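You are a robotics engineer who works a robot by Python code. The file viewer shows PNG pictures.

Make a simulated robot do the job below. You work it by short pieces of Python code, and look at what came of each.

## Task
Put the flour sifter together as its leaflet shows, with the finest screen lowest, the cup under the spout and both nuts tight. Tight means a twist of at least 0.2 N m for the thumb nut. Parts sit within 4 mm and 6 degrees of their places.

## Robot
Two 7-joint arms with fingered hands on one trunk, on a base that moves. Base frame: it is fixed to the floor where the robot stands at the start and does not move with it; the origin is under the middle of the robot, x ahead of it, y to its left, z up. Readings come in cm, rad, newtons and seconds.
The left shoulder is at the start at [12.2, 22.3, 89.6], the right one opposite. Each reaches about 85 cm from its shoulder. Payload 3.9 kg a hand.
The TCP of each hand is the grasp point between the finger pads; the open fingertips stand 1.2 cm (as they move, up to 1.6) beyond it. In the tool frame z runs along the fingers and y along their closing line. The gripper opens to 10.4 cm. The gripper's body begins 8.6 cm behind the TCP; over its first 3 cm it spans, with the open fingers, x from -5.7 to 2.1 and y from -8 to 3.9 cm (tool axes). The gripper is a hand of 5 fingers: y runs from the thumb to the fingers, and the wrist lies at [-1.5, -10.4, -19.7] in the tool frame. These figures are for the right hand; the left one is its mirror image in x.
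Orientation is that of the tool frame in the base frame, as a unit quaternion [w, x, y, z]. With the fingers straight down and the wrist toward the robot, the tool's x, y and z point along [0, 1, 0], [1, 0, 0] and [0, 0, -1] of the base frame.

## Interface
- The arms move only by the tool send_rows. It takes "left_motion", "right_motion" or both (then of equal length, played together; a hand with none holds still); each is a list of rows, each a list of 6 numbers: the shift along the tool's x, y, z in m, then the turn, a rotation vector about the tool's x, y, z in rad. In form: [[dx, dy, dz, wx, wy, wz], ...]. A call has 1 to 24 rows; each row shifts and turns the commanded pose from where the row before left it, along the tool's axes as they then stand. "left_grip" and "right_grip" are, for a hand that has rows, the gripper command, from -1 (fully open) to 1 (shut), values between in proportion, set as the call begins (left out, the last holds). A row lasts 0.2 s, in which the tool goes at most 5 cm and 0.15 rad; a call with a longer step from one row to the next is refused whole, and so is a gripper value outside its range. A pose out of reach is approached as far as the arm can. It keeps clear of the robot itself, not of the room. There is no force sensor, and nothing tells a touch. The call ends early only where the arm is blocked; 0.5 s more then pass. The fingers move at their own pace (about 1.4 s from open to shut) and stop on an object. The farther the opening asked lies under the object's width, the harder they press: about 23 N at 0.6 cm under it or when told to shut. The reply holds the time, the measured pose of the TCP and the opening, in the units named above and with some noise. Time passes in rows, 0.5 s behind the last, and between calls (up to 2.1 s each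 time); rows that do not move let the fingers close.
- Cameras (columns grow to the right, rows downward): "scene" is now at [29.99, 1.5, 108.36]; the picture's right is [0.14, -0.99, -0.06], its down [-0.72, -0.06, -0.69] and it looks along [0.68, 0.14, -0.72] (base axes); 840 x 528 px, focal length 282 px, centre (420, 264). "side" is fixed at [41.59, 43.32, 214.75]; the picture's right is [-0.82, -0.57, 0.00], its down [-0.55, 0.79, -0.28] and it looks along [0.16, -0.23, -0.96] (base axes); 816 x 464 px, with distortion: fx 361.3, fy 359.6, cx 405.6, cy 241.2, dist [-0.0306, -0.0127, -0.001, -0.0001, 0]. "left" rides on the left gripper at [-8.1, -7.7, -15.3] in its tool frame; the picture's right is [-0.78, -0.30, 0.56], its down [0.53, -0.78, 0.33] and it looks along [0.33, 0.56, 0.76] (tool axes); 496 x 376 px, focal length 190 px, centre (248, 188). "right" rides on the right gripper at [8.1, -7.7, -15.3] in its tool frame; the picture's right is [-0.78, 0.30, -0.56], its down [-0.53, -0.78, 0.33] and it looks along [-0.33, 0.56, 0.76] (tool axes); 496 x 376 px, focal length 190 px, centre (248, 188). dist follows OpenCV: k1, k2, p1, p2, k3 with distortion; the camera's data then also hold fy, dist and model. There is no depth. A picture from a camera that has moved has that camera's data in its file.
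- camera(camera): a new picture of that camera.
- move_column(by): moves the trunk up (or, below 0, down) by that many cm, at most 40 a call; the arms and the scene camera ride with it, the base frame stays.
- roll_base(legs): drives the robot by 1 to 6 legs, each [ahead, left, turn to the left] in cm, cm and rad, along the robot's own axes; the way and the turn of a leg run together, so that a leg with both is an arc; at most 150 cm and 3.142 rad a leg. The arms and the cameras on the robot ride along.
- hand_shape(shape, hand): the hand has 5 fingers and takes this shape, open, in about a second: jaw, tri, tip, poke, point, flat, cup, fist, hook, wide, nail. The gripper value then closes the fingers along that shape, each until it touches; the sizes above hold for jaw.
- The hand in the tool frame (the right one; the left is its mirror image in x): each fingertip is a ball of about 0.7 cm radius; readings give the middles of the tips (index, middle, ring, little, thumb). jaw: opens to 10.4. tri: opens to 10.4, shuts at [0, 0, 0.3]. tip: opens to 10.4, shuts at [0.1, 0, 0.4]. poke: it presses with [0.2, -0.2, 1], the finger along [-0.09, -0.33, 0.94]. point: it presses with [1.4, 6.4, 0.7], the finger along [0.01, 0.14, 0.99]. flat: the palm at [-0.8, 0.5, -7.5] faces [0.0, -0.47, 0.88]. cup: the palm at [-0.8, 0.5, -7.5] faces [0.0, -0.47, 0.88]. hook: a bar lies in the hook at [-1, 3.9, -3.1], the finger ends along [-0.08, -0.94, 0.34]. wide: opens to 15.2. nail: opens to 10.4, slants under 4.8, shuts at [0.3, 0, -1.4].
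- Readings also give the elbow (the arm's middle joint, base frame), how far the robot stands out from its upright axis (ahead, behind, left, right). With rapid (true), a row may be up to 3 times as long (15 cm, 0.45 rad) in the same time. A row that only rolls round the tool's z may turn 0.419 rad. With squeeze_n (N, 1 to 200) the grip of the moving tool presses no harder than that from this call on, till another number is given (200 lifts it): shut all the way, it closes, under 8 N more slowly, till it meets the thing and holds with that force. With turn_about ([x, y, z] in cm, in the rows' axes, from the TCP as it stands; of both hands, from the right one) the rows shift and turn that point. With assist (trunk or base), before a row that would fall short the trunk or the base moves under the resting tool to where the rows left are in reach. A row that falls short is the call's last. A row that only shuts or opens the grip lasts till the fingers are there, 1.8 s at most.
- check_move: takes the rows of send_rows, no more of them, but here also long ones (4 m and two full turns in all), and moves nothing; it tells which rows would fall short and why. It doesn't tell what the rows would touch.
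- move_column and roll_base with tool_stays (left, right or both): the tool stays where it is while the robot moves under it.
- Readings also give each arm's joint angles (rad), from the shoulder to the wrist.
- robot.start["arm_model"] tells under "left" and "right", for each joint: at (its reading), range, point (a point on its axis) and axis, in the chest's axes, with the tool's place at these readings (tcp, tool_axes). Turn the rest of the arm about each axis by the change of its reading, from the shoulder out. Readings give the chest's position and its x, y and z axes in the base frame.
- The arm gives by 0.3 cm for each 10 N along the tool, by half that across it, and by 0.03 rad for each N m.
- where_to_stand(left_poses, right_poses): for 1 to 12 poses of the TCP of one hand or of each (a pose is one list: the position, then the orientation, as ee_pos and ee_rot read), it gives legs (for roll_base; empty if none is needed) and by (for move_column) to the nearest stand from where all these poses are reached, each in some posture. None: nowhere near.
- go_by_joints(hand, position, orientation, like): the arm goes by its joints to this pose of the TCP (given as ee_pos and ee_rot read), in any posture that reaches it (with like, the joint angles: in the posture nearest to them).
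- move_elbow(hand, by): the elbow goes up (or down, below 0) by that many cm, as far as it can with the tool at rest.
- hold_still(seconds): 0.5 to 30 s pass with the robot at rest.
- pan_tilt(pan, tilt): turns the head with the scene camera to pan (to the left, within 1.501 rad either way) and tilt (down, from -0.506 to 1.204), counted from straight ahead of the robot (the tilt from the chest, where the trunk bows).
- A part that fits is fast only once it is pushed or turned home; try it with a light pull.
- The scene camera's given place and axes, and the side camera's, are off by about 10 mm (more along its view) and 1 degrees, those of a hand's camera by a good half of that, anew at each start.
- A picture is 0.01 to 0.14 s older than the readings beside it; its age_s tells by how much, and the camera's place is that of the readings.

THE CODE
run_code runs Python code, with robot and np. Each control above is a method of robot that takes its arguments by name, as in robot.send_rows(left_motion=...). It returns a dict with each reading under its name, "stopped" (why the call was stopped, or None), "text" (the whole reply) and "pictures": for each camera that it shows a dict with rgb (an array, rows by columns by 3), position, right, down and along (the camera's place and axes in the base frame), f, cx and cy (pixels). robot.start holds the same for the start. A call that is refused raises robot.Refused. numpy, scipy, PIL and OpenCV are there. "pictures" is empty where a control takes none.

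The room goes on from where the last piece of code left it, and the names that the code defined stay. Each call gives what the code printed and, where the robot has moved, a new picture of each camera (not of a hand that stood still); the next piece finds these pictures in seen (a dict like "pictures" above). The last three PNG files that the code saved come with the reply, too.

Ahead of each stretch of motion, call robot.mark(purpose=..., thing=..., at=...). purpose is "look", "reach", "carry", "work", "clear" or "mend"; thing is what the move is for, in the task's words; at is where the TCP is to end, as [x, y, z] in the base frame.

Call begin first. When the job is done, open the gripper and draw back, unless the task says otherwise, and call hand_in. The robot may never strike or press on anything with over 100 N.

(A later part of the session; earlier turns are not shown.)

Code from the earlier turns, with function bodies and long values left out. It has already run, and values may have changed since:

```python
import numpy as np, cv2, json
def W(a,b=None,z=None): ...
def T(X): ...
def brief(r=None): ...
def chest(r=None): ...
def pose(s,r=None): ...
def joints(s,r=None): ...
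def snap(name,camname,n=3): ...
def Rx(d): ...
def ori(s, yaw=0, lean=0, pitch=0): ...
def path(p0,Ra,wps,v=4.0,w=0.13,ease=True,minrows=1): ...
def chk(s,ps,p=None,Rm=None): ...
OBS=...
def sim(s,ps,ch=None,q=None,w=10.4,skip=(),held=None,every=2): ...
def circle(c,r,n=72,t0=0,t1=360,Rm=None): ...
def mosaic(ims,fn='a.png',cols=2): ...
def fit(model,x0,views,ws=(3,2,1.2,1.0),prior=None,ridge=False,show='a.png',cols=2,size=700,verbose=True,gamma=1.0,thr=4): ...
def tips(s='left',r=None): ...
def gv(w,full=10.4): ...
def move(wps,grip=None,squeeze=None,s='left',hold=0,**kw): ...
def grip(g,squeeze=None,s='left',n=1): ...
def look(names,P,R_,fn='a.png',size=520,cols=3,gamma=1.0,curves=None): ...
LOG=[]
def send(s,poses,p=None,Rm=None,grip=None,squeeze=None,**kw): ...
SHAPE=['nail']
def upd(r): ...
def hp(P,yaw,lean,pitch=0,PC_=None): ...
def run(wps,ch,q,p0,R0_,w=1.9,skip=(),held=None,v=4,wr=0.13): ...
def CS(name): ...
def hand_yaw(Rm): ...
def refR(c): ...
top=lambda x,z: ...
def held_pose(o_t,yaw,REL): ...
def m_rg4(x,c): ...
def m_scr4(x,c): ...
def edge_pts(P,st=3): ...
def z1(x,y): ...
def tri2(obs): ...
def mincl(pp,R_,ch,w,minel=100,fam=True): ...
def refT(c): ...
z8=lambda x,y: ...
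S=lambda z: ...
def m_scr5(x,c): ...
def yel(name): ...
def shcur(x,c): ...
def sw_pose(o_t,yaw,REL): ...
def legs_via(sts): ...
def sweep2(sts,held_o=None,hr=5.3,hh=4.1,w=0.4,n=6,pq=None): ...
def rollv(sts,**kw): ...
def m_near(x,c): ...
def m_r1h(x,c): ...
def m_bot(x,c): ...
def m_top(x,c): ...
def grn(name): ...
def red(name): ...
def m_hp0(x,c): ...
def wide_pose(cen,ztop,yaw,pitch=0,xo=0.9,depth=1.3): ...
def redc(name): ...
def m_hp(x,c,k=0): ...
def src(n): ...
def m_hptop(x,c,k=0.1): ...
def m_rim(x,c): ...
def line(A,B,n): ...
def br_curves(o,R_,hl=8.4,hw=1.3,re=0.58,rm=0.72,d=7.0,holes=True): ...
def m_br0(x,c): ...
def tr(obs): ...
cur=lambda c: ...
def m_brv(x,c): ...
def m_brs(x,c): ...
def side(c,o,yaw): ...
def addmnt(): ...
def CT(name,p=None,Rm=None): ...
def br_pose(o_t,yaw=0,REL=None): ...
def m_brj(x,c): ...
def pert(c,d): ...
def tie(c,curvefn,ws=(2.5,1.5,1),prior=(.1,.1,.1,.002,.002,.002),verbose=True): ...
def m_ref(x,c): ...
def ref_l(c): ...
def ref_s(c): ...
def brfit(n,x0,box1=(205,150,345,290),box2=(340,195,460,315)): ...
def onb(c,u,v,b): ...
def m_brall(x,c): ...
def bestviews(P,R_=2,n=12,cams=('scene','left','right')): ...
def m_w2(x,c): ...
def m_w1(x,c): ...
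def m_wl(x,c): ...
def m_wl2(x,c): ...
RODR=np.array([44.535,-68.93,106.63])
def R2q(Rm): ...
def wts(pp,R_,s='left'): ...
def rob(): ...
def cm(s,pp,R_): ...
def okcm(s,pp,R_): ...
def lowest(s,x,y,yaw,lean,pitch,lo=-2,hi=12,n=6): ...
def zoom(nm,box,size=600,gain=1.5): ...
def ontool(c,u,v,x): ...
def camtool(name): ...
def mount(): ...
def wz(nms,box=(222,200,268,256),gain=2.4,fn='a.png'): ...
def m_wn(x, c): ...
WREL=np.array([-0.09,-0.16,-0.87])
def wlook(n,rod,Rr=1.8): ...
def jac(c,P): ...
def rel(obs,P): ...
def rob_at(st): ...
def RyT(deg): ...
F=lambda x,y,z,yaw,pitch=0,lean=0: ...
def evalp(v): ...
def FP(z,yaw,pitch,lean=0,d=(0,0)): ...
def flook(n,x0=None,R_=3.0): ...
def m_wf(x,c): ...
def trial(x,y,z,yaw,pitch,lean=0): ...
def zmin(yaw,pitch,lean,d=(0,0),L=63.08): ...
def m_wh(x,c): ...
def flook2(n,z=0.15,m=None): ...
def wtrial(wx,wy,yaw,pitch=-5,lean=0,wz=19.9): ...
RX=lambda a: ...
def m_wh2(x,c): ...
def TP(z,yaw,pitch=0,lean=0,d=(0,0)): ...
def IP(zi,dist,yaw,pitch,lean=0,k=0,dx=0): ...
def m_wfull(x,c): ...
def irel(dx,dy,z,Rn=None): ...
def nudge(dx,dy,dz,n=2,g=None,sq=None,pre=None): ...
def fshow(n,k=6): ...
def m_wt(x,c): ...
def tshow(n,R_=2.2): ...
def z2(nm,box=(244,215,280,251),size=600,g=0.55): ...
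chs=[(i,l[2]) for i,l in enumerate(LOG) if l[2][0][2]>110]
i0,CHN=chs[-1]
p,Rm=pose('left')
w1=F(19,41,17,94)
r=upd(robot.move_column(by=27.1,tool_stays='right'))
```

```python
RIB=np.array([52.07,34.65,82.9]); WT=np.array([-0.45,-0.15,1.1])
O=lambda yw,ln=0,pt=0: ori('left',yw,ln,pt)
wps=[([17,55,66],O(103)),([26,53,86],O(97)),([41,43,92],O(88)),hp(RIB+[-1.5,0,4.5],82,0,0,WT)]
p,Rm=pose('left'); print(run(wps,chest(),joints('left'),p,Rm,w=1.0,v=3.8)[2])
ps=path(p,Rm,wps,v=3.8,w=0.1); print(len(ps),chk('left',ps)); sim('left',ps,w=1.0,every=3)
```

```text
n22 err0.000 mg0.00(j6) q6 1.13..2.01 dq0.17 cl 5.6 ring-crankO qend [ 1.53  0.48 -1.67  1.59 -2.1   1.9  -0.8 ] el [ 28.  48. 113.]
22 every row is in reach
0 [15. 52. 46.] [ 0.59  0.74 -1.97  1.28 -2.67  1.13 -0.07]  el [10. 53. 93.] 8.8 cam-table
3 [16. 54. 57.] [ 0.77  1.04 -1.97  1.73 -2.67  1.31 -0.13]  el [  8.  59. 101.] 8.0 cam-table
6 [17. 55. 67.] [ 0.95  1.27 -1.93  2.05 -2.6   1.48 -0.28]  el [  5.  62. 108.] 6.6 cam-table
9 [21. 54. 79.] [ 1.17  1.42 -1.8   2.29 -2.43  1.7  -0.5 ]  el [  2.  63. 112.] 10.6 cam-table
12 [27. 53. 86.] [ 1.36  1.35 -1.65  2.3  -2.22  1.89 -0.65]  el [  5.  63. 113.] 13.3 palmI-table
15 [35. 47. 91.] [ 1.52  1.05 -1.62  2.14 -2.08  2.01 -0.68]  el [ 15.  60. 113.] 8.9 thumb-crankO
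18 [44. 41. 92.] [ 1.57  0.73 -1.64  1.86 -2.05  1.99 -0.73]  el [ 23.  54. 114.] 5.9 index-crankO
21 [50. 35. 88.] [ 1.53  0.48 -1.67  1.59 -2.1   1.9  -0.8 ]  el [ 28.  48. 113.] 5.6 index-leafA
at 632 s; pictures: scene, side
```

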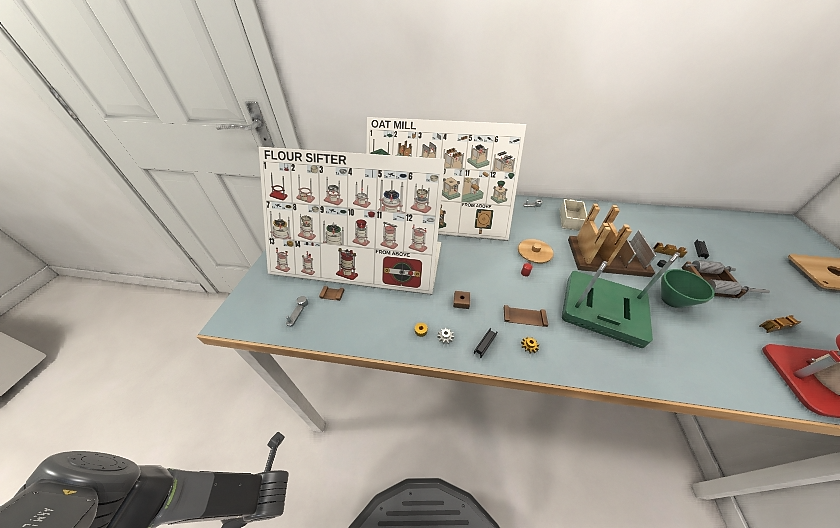

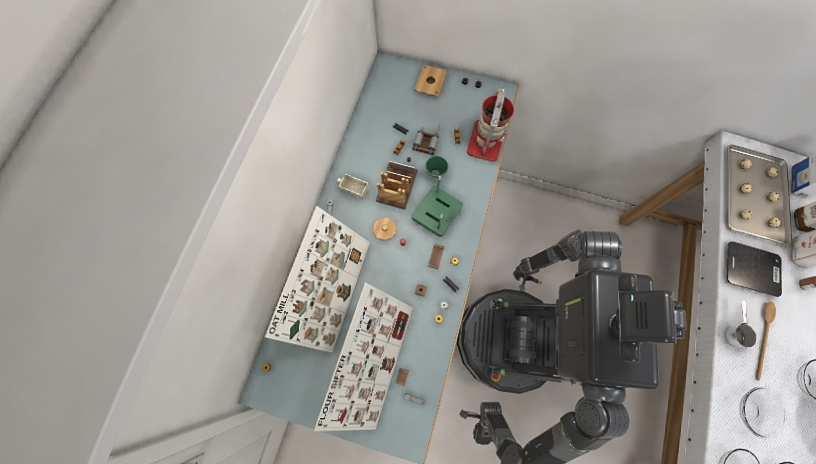

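```python
p,Rm=pose('left')
for ys in ((98,84,74,78),(98,80,70,75),(100,88,70,72)):
  for ln in (0,8,-8):
    wps=[([17,55,66],O(ys[0])),([26,53,85],O(ys[1],ln)),([41,43,91],O(ys[2],ln)),hp(RIB+[-1.5,0,4.5],ys[3],0,0,WT)]
    print(ys,ln,run(wps,chest(),joints('left'),p,Rm,w=1.0,v=3.8)[2])
```

```text
(98, 84, 74, 78) 0 n21 err0.000 mg0.06(j6) q6 1.13..1.94 dq0.18 cl 4.9 ring-crankO qend [ 1.47  0.5  -1.59  1.62 -2.19  1.92 -0.88] el [ 28.  49. 111.]
(98, 84, 74, 78) 8 n21 err0.000 mg0.08(j6) q6 1.13..1.93 dq0.18 cl 4.7 ring-crankO qend [ 1.47  0.5  -1.59  1.62 -2.19  1.93 -0.88] el [ 28.  49. 111.]
(98, 84, 74, 78) -8 n21 err0.000 mg0.01(j6) q6 1.13..2.00 dq0.18 cl 5.0 index-crankO qend [ 1.47  0.5  -1.59  1.62 -2.19  1.92 -0.88] el [ 28.  49. 111.]
(98, 80, 70, 75) 0 n21 err0.000 mg0.09(j6) q6 1.13..1.92 dq0.18 cl 4.9 ring-crankO qend [ 1.47  0.52 -1.59  1.64 -2.21  1.9  -0.92] el [ 28.  49. 111.]
(98, 80, 70, 75) 8 n21 err0.000 mg0.08(j4) q6 1.13..1.90 dq0.18 cl 4.7 ring-crankO qend [ 1.47  0.52 -1.59  1.64 -2.21  1.9  -0.92] el [ 28.  49. 111.]
(98, 80, 70, 75) -8 n21 err0.000 mg0.03(j6) q6 1.13..1.97 dq0.18 cl 5.0 ring-crankO qend [ 1.47  0.52 -1.59  1.64 -2.21  1.91 -0.92] el [ 28.  49. 111.]
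(100, 88, 70, 72) 0 n21 err0.000 mg0.10(j6) q6 1.13..1.90 dq0.18 cl 4.8 ring-crankO qend [ 1.47  0.53 -1.6   1.67 -2.22  1.88 -0.96] el [ 27.  49. 111.]
(100, 88, 70, 72) 8 n21 err0.000 mg0.10(j4) q6 1.13..1.88 dq0.18 cl 4.7 ring-crankO qend [ 1.47  0.53 -1.6   1.67 -2.22  1.88 -0.96] el [ 27.  49. 111.]
(100, 88, 70, 72) -8 n21 err0.000 mg0.03(j6) q6 1.13..1.98 dq0.18 cl 5.0 ring-crankO qend [ 1.47  0.53 -1.6   1.67 -2.22  1.88 -0.96] el [ 27.  49. 111.]
at 632 s; pictures: none, as the robot has not moved
```

```python
wps=[([17,55,66],O(100)),([26,52,84],O(88,4)),([41,42,91],O(73,4)),hp(RIB+[-1.2,0,3.5],76,0,0,WT)]
p,Rm=pose('left'); ps=path(p,Rm,wps,v=3.6,w=0.1); print(len(ps),chk('left',ps))
r=send('left',ps,p,Rm); brief(); print(r['left_fingertips'])
snap('l255','left',8); snap('s255','scene',8); c=CT('l255'); cs=CS('s255'); p,Rm=pose('left'); o=p+Rm@WT
def ribc(b=34.65,L=1.6): return [line([52.07-L,b+s*0.48,82.9],[52.07+L,b+s*0.48,82.9],9) for s in (1,-1)]
look([c,cs],(o+RIB)/2,5,size=800,cols=2,gamma=0.7,curves=lambda c:ribc()+ribc(38.65)+[circle(o,0.8,16)])
```

```text
22 every row is in reach
t 636.6 robot a,b [2.454 7.794] h 0.477 trunk [-27.2, 12.0] out [55.4, 38.3, 43.4, 40.2] head [-0.002, 0.749]
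  left T [50.58  34.978 87.76 ] w 0.03 tri q [1.602, 0.501, -1.798, 1.632, -2.073, 1.778, -0.827] elbowT [ 28.617  48.635 114.96 ]
  right T [  3.084 -21.849  34.39 ] w 10.37 jaw q [-0.218, 0.363, -0.649, 0.71, 0.452, -0.461, 0.555] elbowT [  3.39  -25.207  85.21 ]
[[-0.73, 0.4, 0.41], [0.94, 0.11, 0.37], [2.51, -0.51, -6.39], [3.65, -0.51, -6.84], [-0.05, -0.56, 0.25]]
at 637 s; pictures: scene, left, side, a.png
```

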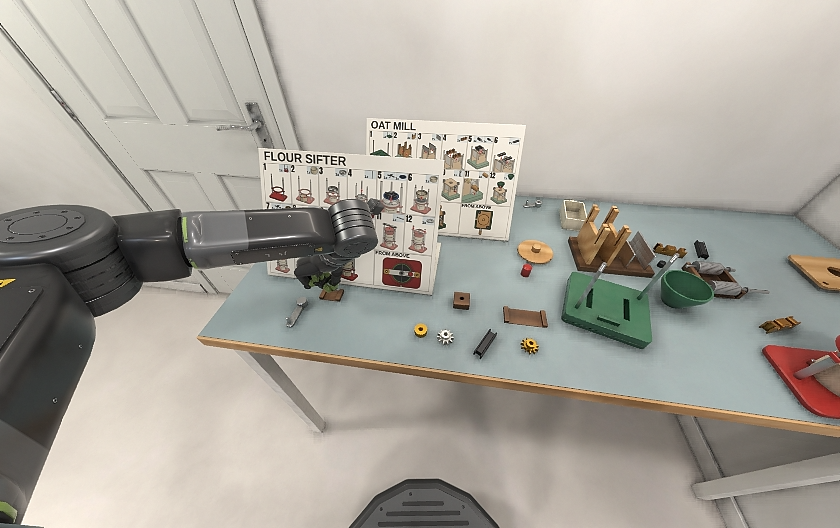

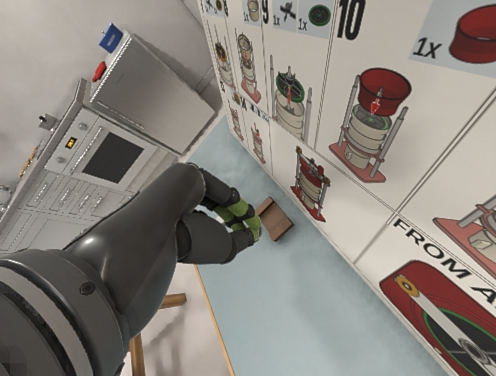

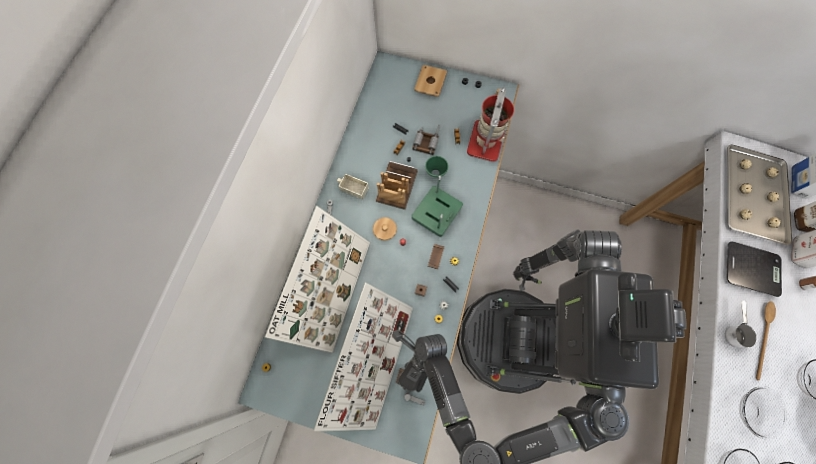

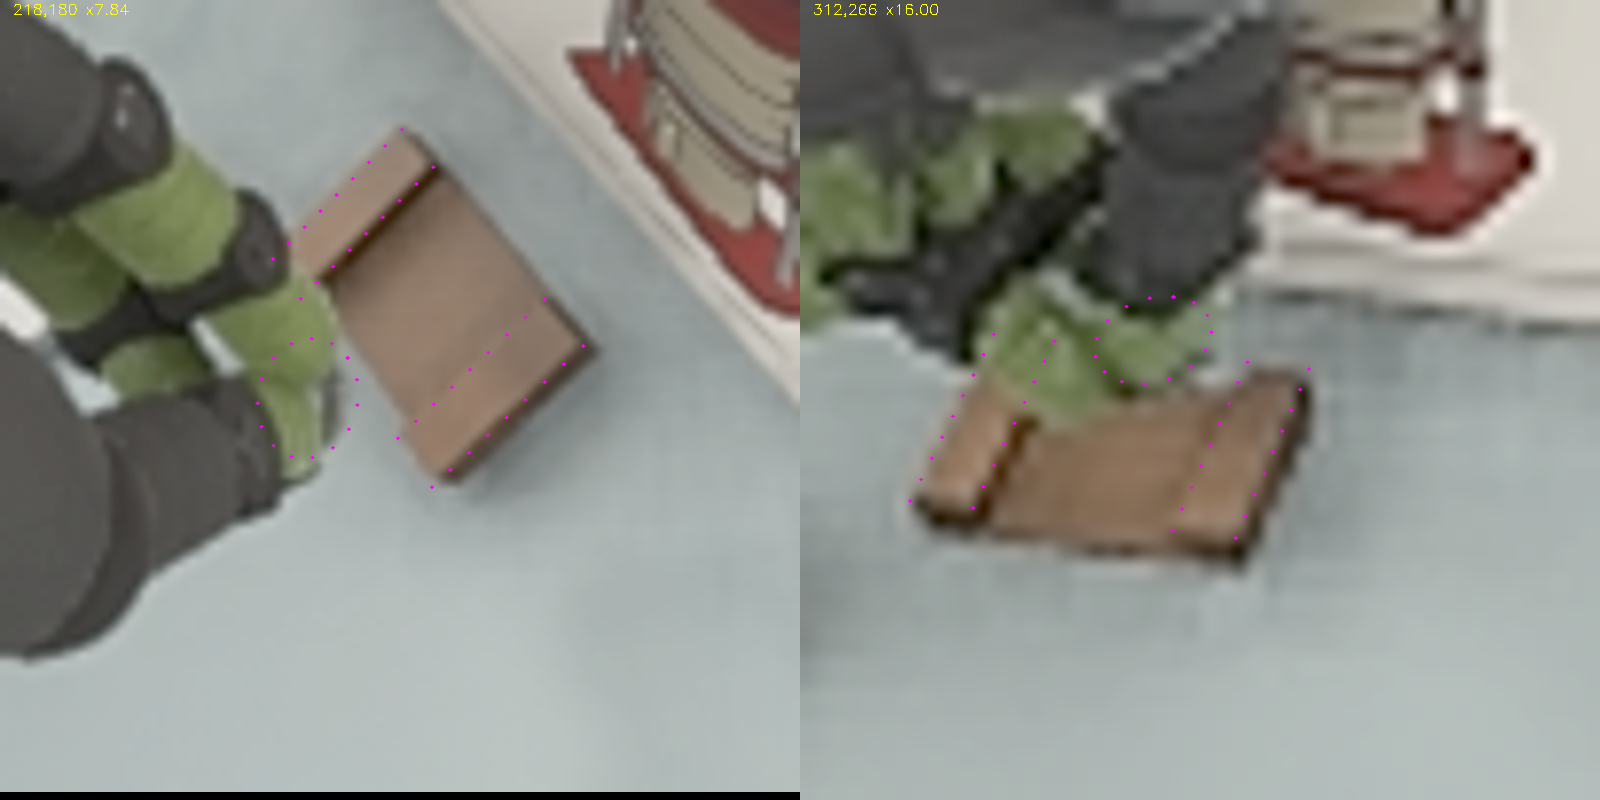

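```python
WT=np.array([-0.22,-0.2,1.09])
r=move([hp(RIB+[-0.15,-0.02,1.2],81,0,0,WT),hp(RIB+[0,-0.04,0.38],82,0,0,WT)],v=1.0,w=0.05,hold=1)
print(pose('left')[0],hand_yaw(pose('left')[1]),joints('left').round(2))
snap('l256','left',10); snap('s256','scene',10); c=CT('l256'); cs=CS('s256'); p,Rm=pose('left'); o=p+Rm@WT; print(o-RIB)
look([c,cs],(o+RIB)/2,3,size=800,cols=2,gamma=0.7,curves=lambda c:ribc()+[circle(o,0.8,16)])
```

```text
[51.747 35.001 84.32 ] 81.70664354451634 [ 1.53  0.44 -1.81  1.49 -2.08  1.75 -0.78]
[-0.138  0.118  0.33 ]
at 638 s; pictures: scene, left, side, a.png
```

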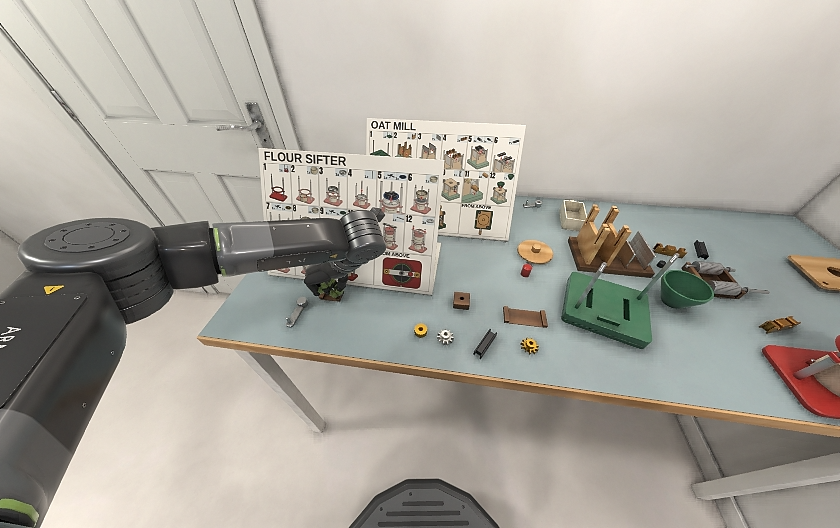

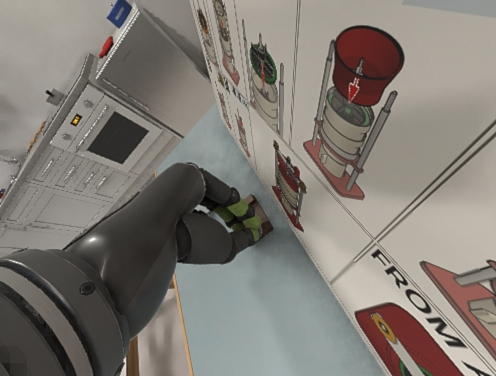

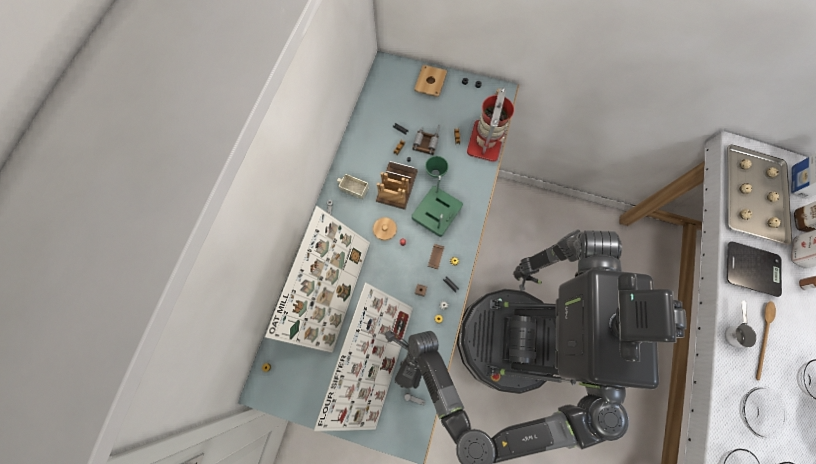

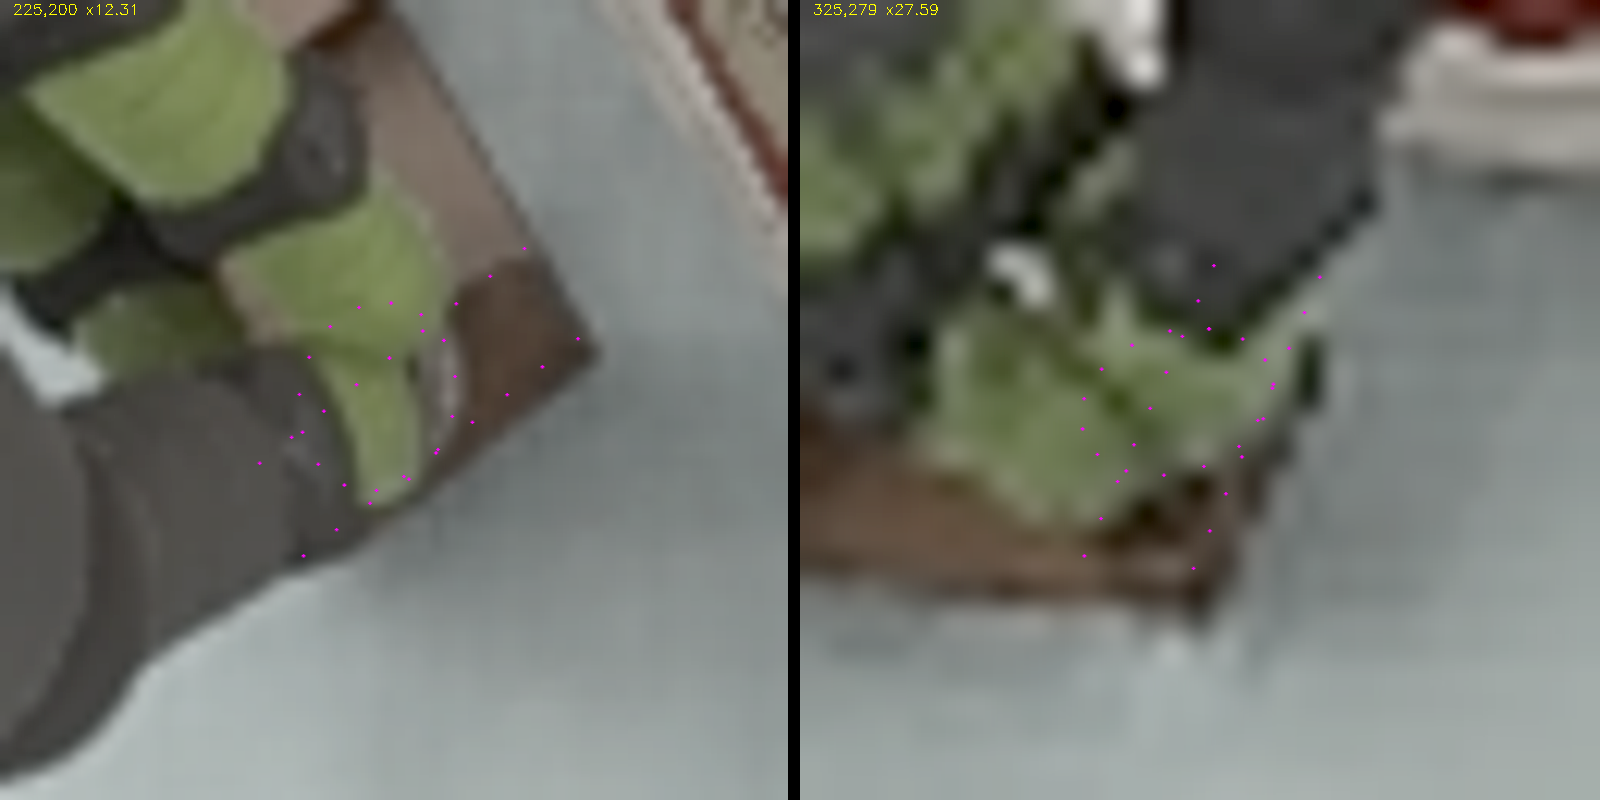

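```python
p,Rm=pose('left')
r=move([(p+[0.1,-0.18,-0.22],Rm)],v=0.15,hold=1)
p,Rm=pose('left'); print(p+Rm@WT-RIB,r['left_fingertips'])
r=grip(gv(2.0),squeeze=5)
r=move([(p+[-0.3,0,2.0],Rm)],v=0.8)
snap('l257','left',10); c=CT('l257'); p,Rm=pose('left'); c['tool']=(p,Rm)
look([c],RIB,3,size=800,cols=1,gamma=0.7,curves=lambda c:ribc()+[circle(RIB+[0,0,0.12],0.8,16)])
```

```text
[-0.041 -0.105  0.201] [[-0.73, 0.4, 0.41], [0.94, 0.11, 0.37], [2.51, -0.51, -6.39], [3.65, -0.51, -6.84], [-0.17, -0.64, 0.29]]
width 2.06 [[-0.88, 1.75, 0.44], [0.91, 1.75, 0.34], [2.49, -0.66, -5.55], [3.61, -0.86, -6.17], [0.04, -1.68, 0.21]]
at 641 s; pictures: scene, left, side, a.png
```

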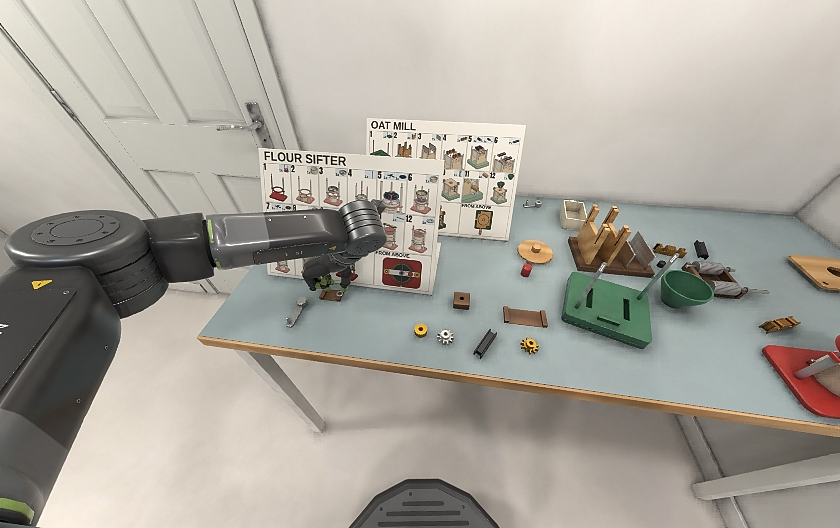

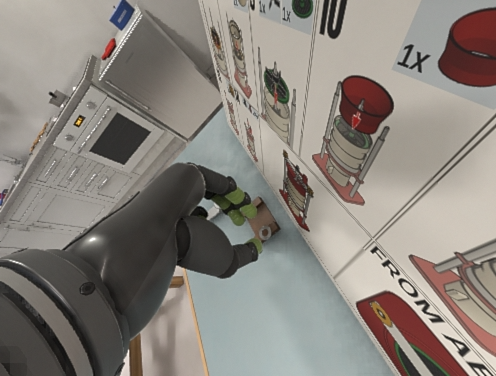

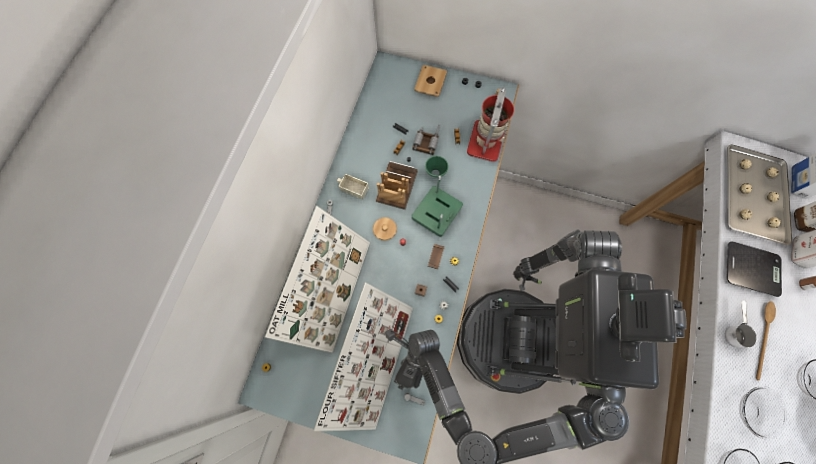

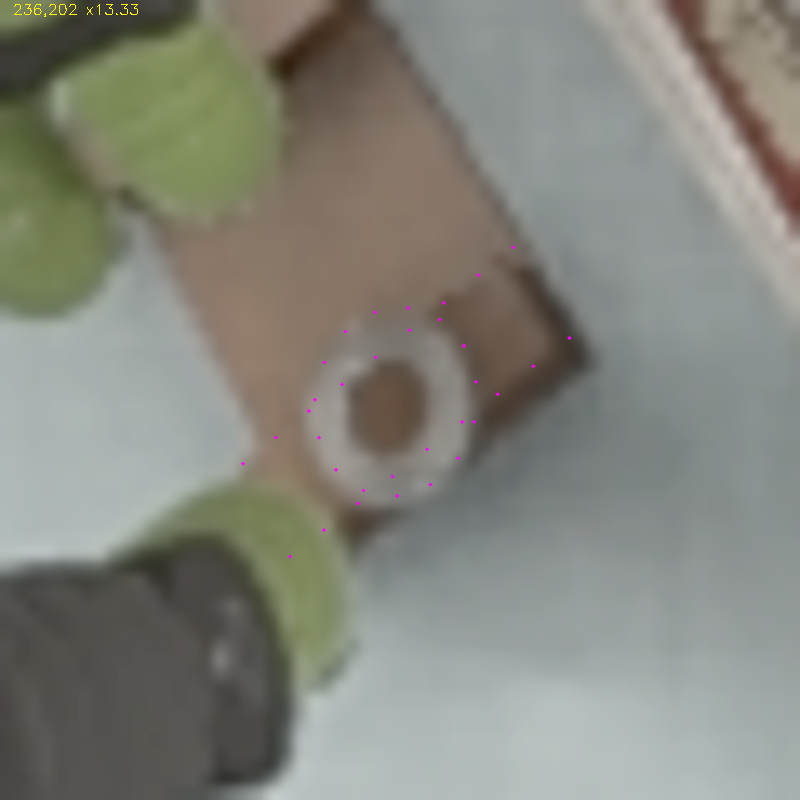

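```python
x1=fit(m_wfull,np.r_[RIB[:2]+[-0.07,-0.05],83.02,0,0],[c],ws=(3,2,1.2,1),prior=[.5,.5,.001,.01,.01],show=None,thr=1.5); WR=x1[:3].copy(); WR[2]=82.98
robot.mark(purpose='reach',thing='washer',at=W(WR[0],WR[1],82.1).tolist())
r=upd(robot.hand_shape(shape='nail',hand='left')); SHAPE[0]='nail'
print(pose('left')[0],WREL)
r=move([hp(WR+[0,0,2.6],83,1,0,WREL)],grip=gv(1.8),squeeze=10,v=0.25,hold=1)
print(r['left_width'],r['left_fingertips'],tips()[[0,4]]-WR)
r=move([hp(WR+[0,0,0.9],83,1,0,WREL)],v=0.6,hold=1)
print(r['left_width'],r['left_fingertips'],tips()[[0,4]]-WR)
snap('l258','left',10); c=CT('l258'); p,Rm=pose('left'); c['tool']=(p,Rm)
x2=fit(m_wn,np.r_[WR[:2],83.02,0,0],[c],ws=(3,2,1.2,1),prior=[.5,.5,.001,.01,.01],show=None,thr=1.5); print(Rm.T@(x2[:3]-p))
look([c],WR+[0,0,.5],2.5,size=800,cols=1,gamma=0.7,curves=lambda c:ribc()+m_wn(x2,c)+[tips()[[0,4]]])
```

```text
fit [51.978 34.619 83.02  -0.    -0.   ] +- [0.008 0.009 0.001 0.01  0.01 ] res ['0.12/49']
[51.671 34.647 86.14 ] [-0.09 -0.16 -0.87]
1.89 [[-0.38, 1.62, -1.43], [0.98, -0.44, -4.63], [2.51, -0.71, -5.46], [3.61, -0.86, -6.17], [-0.27, -1.71, -1.47]] [[ 0.497  1.737  3.131]
 [-0.007 -1.556  3.143]]
1.79 [[-0.38, 1.62, -1.43], [0.98, -0.44, -4.63], [2.51, -0.71, -5.46], [3.61, -0.86, -6.17], [-0.2, -1.68, -1.57]] [[ 0.474  1.717  1.526]
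 [-0.104 -1.537  1.642]]
fit [52.038 34.611 83.02  -0.    -0.   ] +- [0.009 0.013 0.001 0.01  0.01 ] res ['0.20/45']
[-0.151 -0.151  0.042]
at 646 s; pictures: scene, left, side, a.png
```

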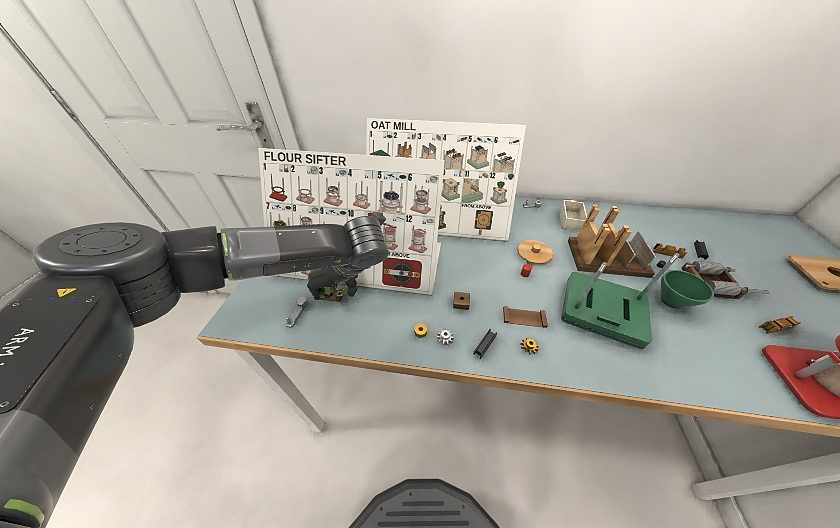

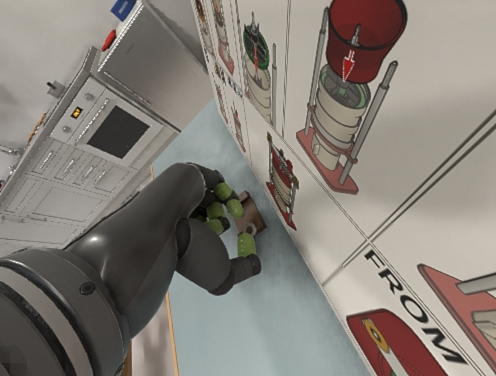

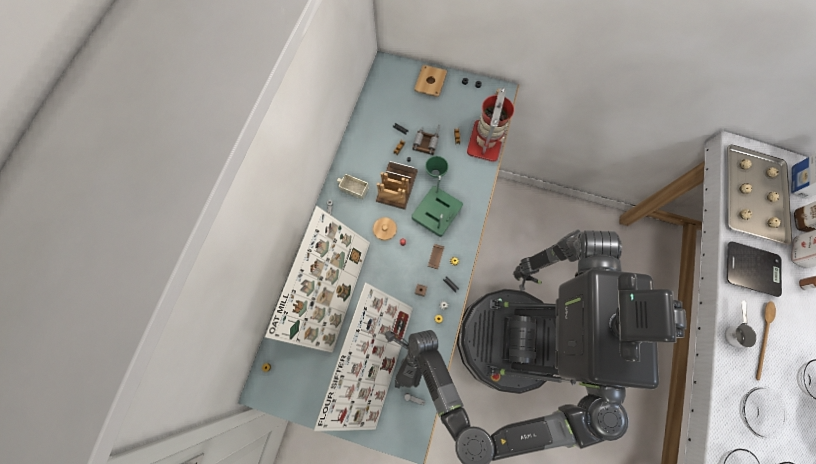

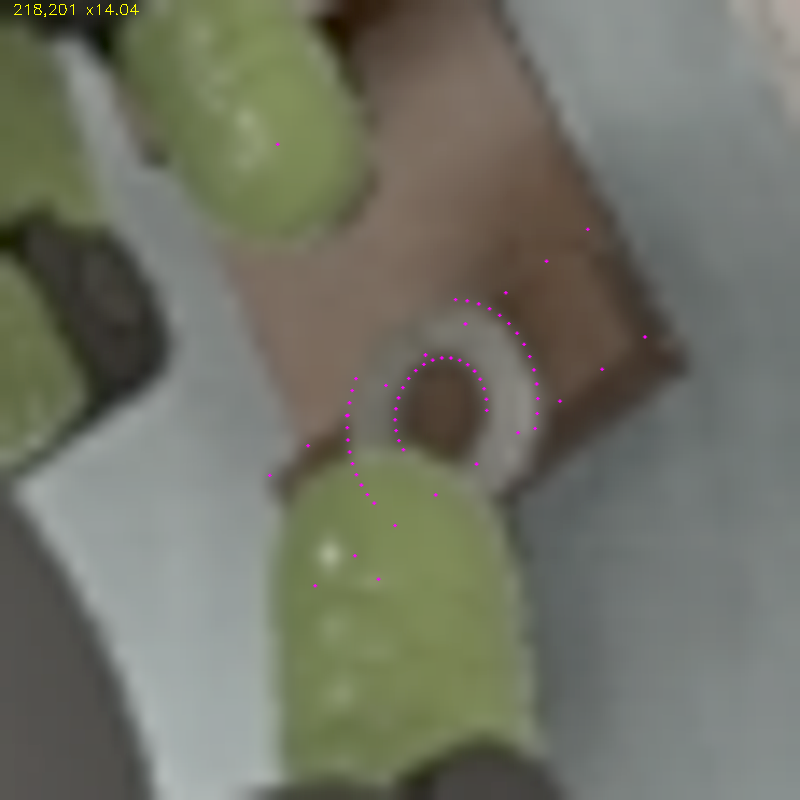

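```python
p,Rm=pose('left'); t=p+Rm@np.array([0.1,-0.1,0]); t[2]=82.04
r=move([(t,Rm)],v=0.4,hold=1)
print(pose('left')[0],(tips()[[0,4]]-x2[:3]).round(2),r['left_fingertips'])
r=grip(1,squeeze=2); print((tips()[[0,4]]-x2[:3]).round(2))
a1=fshow(259,8)
r=upd(robot.hold_still(seconds=0.5)) if r['left_width']>1.15 else r
print(r['left_width'],r['left_fingertips']); mosaic([a1],'a.png',1)
```

```text
[51.861 34.679 82.1  ] [[ 0.37  1.62  0.53]
 [-0.21 -1.63  0.64]] [[-0.38, 1.62, -1.43], [0.98, -0.44, -4.63], [2.51, -0.71, -5.46], [3.61, -0.86, -6.17], [-0.2, -1.68, -1.57]]
width 1.09 [[-0.18, 1.24, -1.42], [0.94, -0.33, -4.96], [2.47, -0.64, -5.82], [3.73, -0.79, -6.43], [-0.19, -1.41, -1.48]]
[[ 0.1   1.24  0.51]
 [-0.21 -1.4   0.55]]
1.09 [[-0.18, 1.24, -1.42], [0.94, -0.33, -4.96], [2.47, -0.64, -5.82], [3.73, -0.79, -6.43], [-0.19, -1.41, -1.48]]
at 648 s; pictures: scene, left, side, a.png
```

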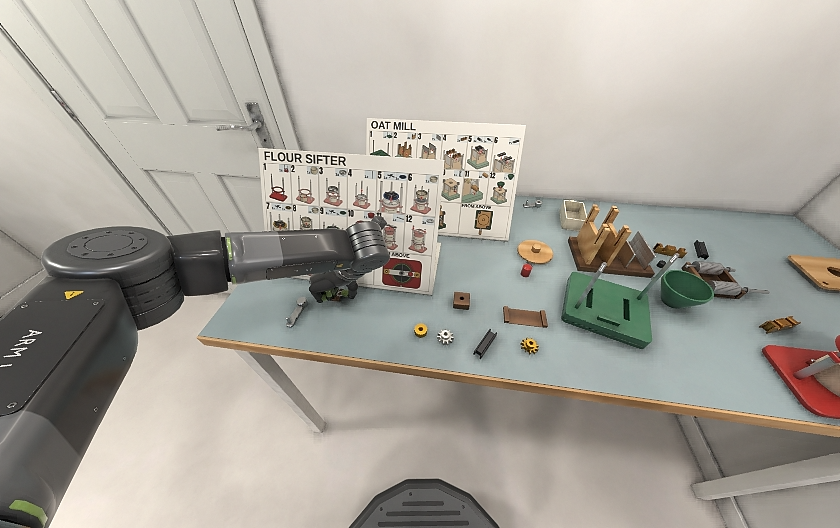

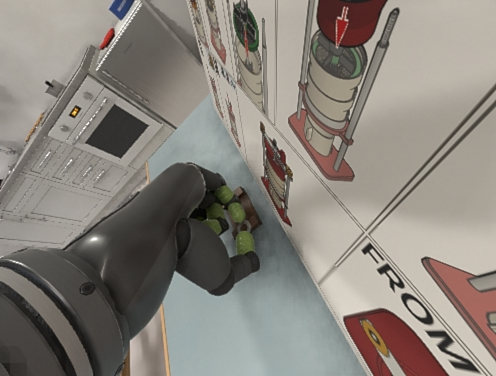

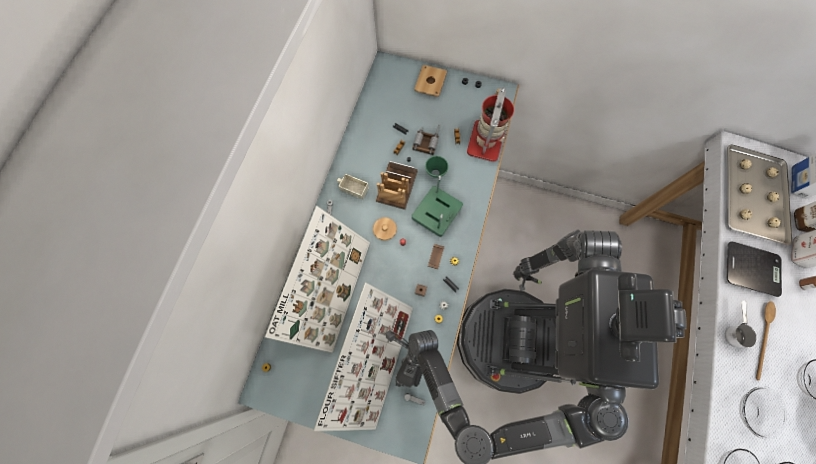

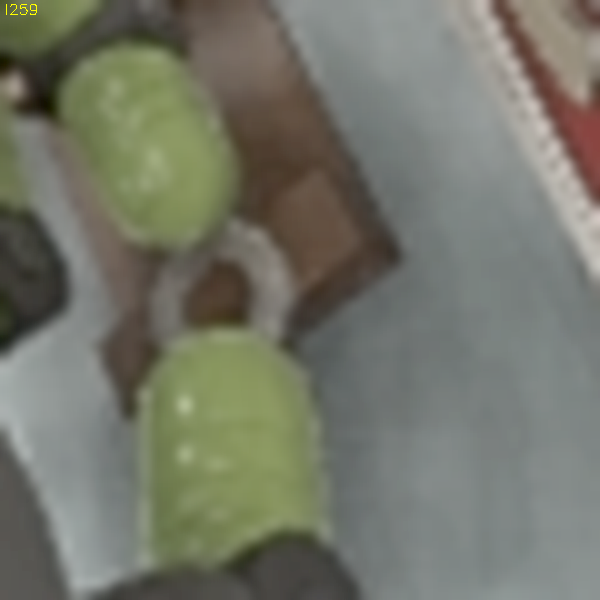

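```python
robot.mark(purpose='carry',thing='washer',at=W(RODR[0],RODR[1],104.2).tolist())
p,Rm=pose('left'); r=move([(p+[-0.2,0,1.6],Rm)],v=0.45,hold=1); print(r['left_width'],r['left_fingertips'])
a2=fshow(260,10); p,Rm=pose('left'); c=CT('l260'); c['tool']=(p,Rm)
mosaic([a1,a2]+[zoom(n,(222,198,282,258)) for n in ('l172','l174','l176','l178')],'a.png',3)
```

```text
1.01 [[-0.26, 1.07, -1.43], [0.9, -0.42, -5.09], [2.46, -0.67, -5.91], [3.73, -0.79, -6.43], [-0.19, -1.41, -1.48]]
at 650 s; pictures: scene, left, side, a.png
```

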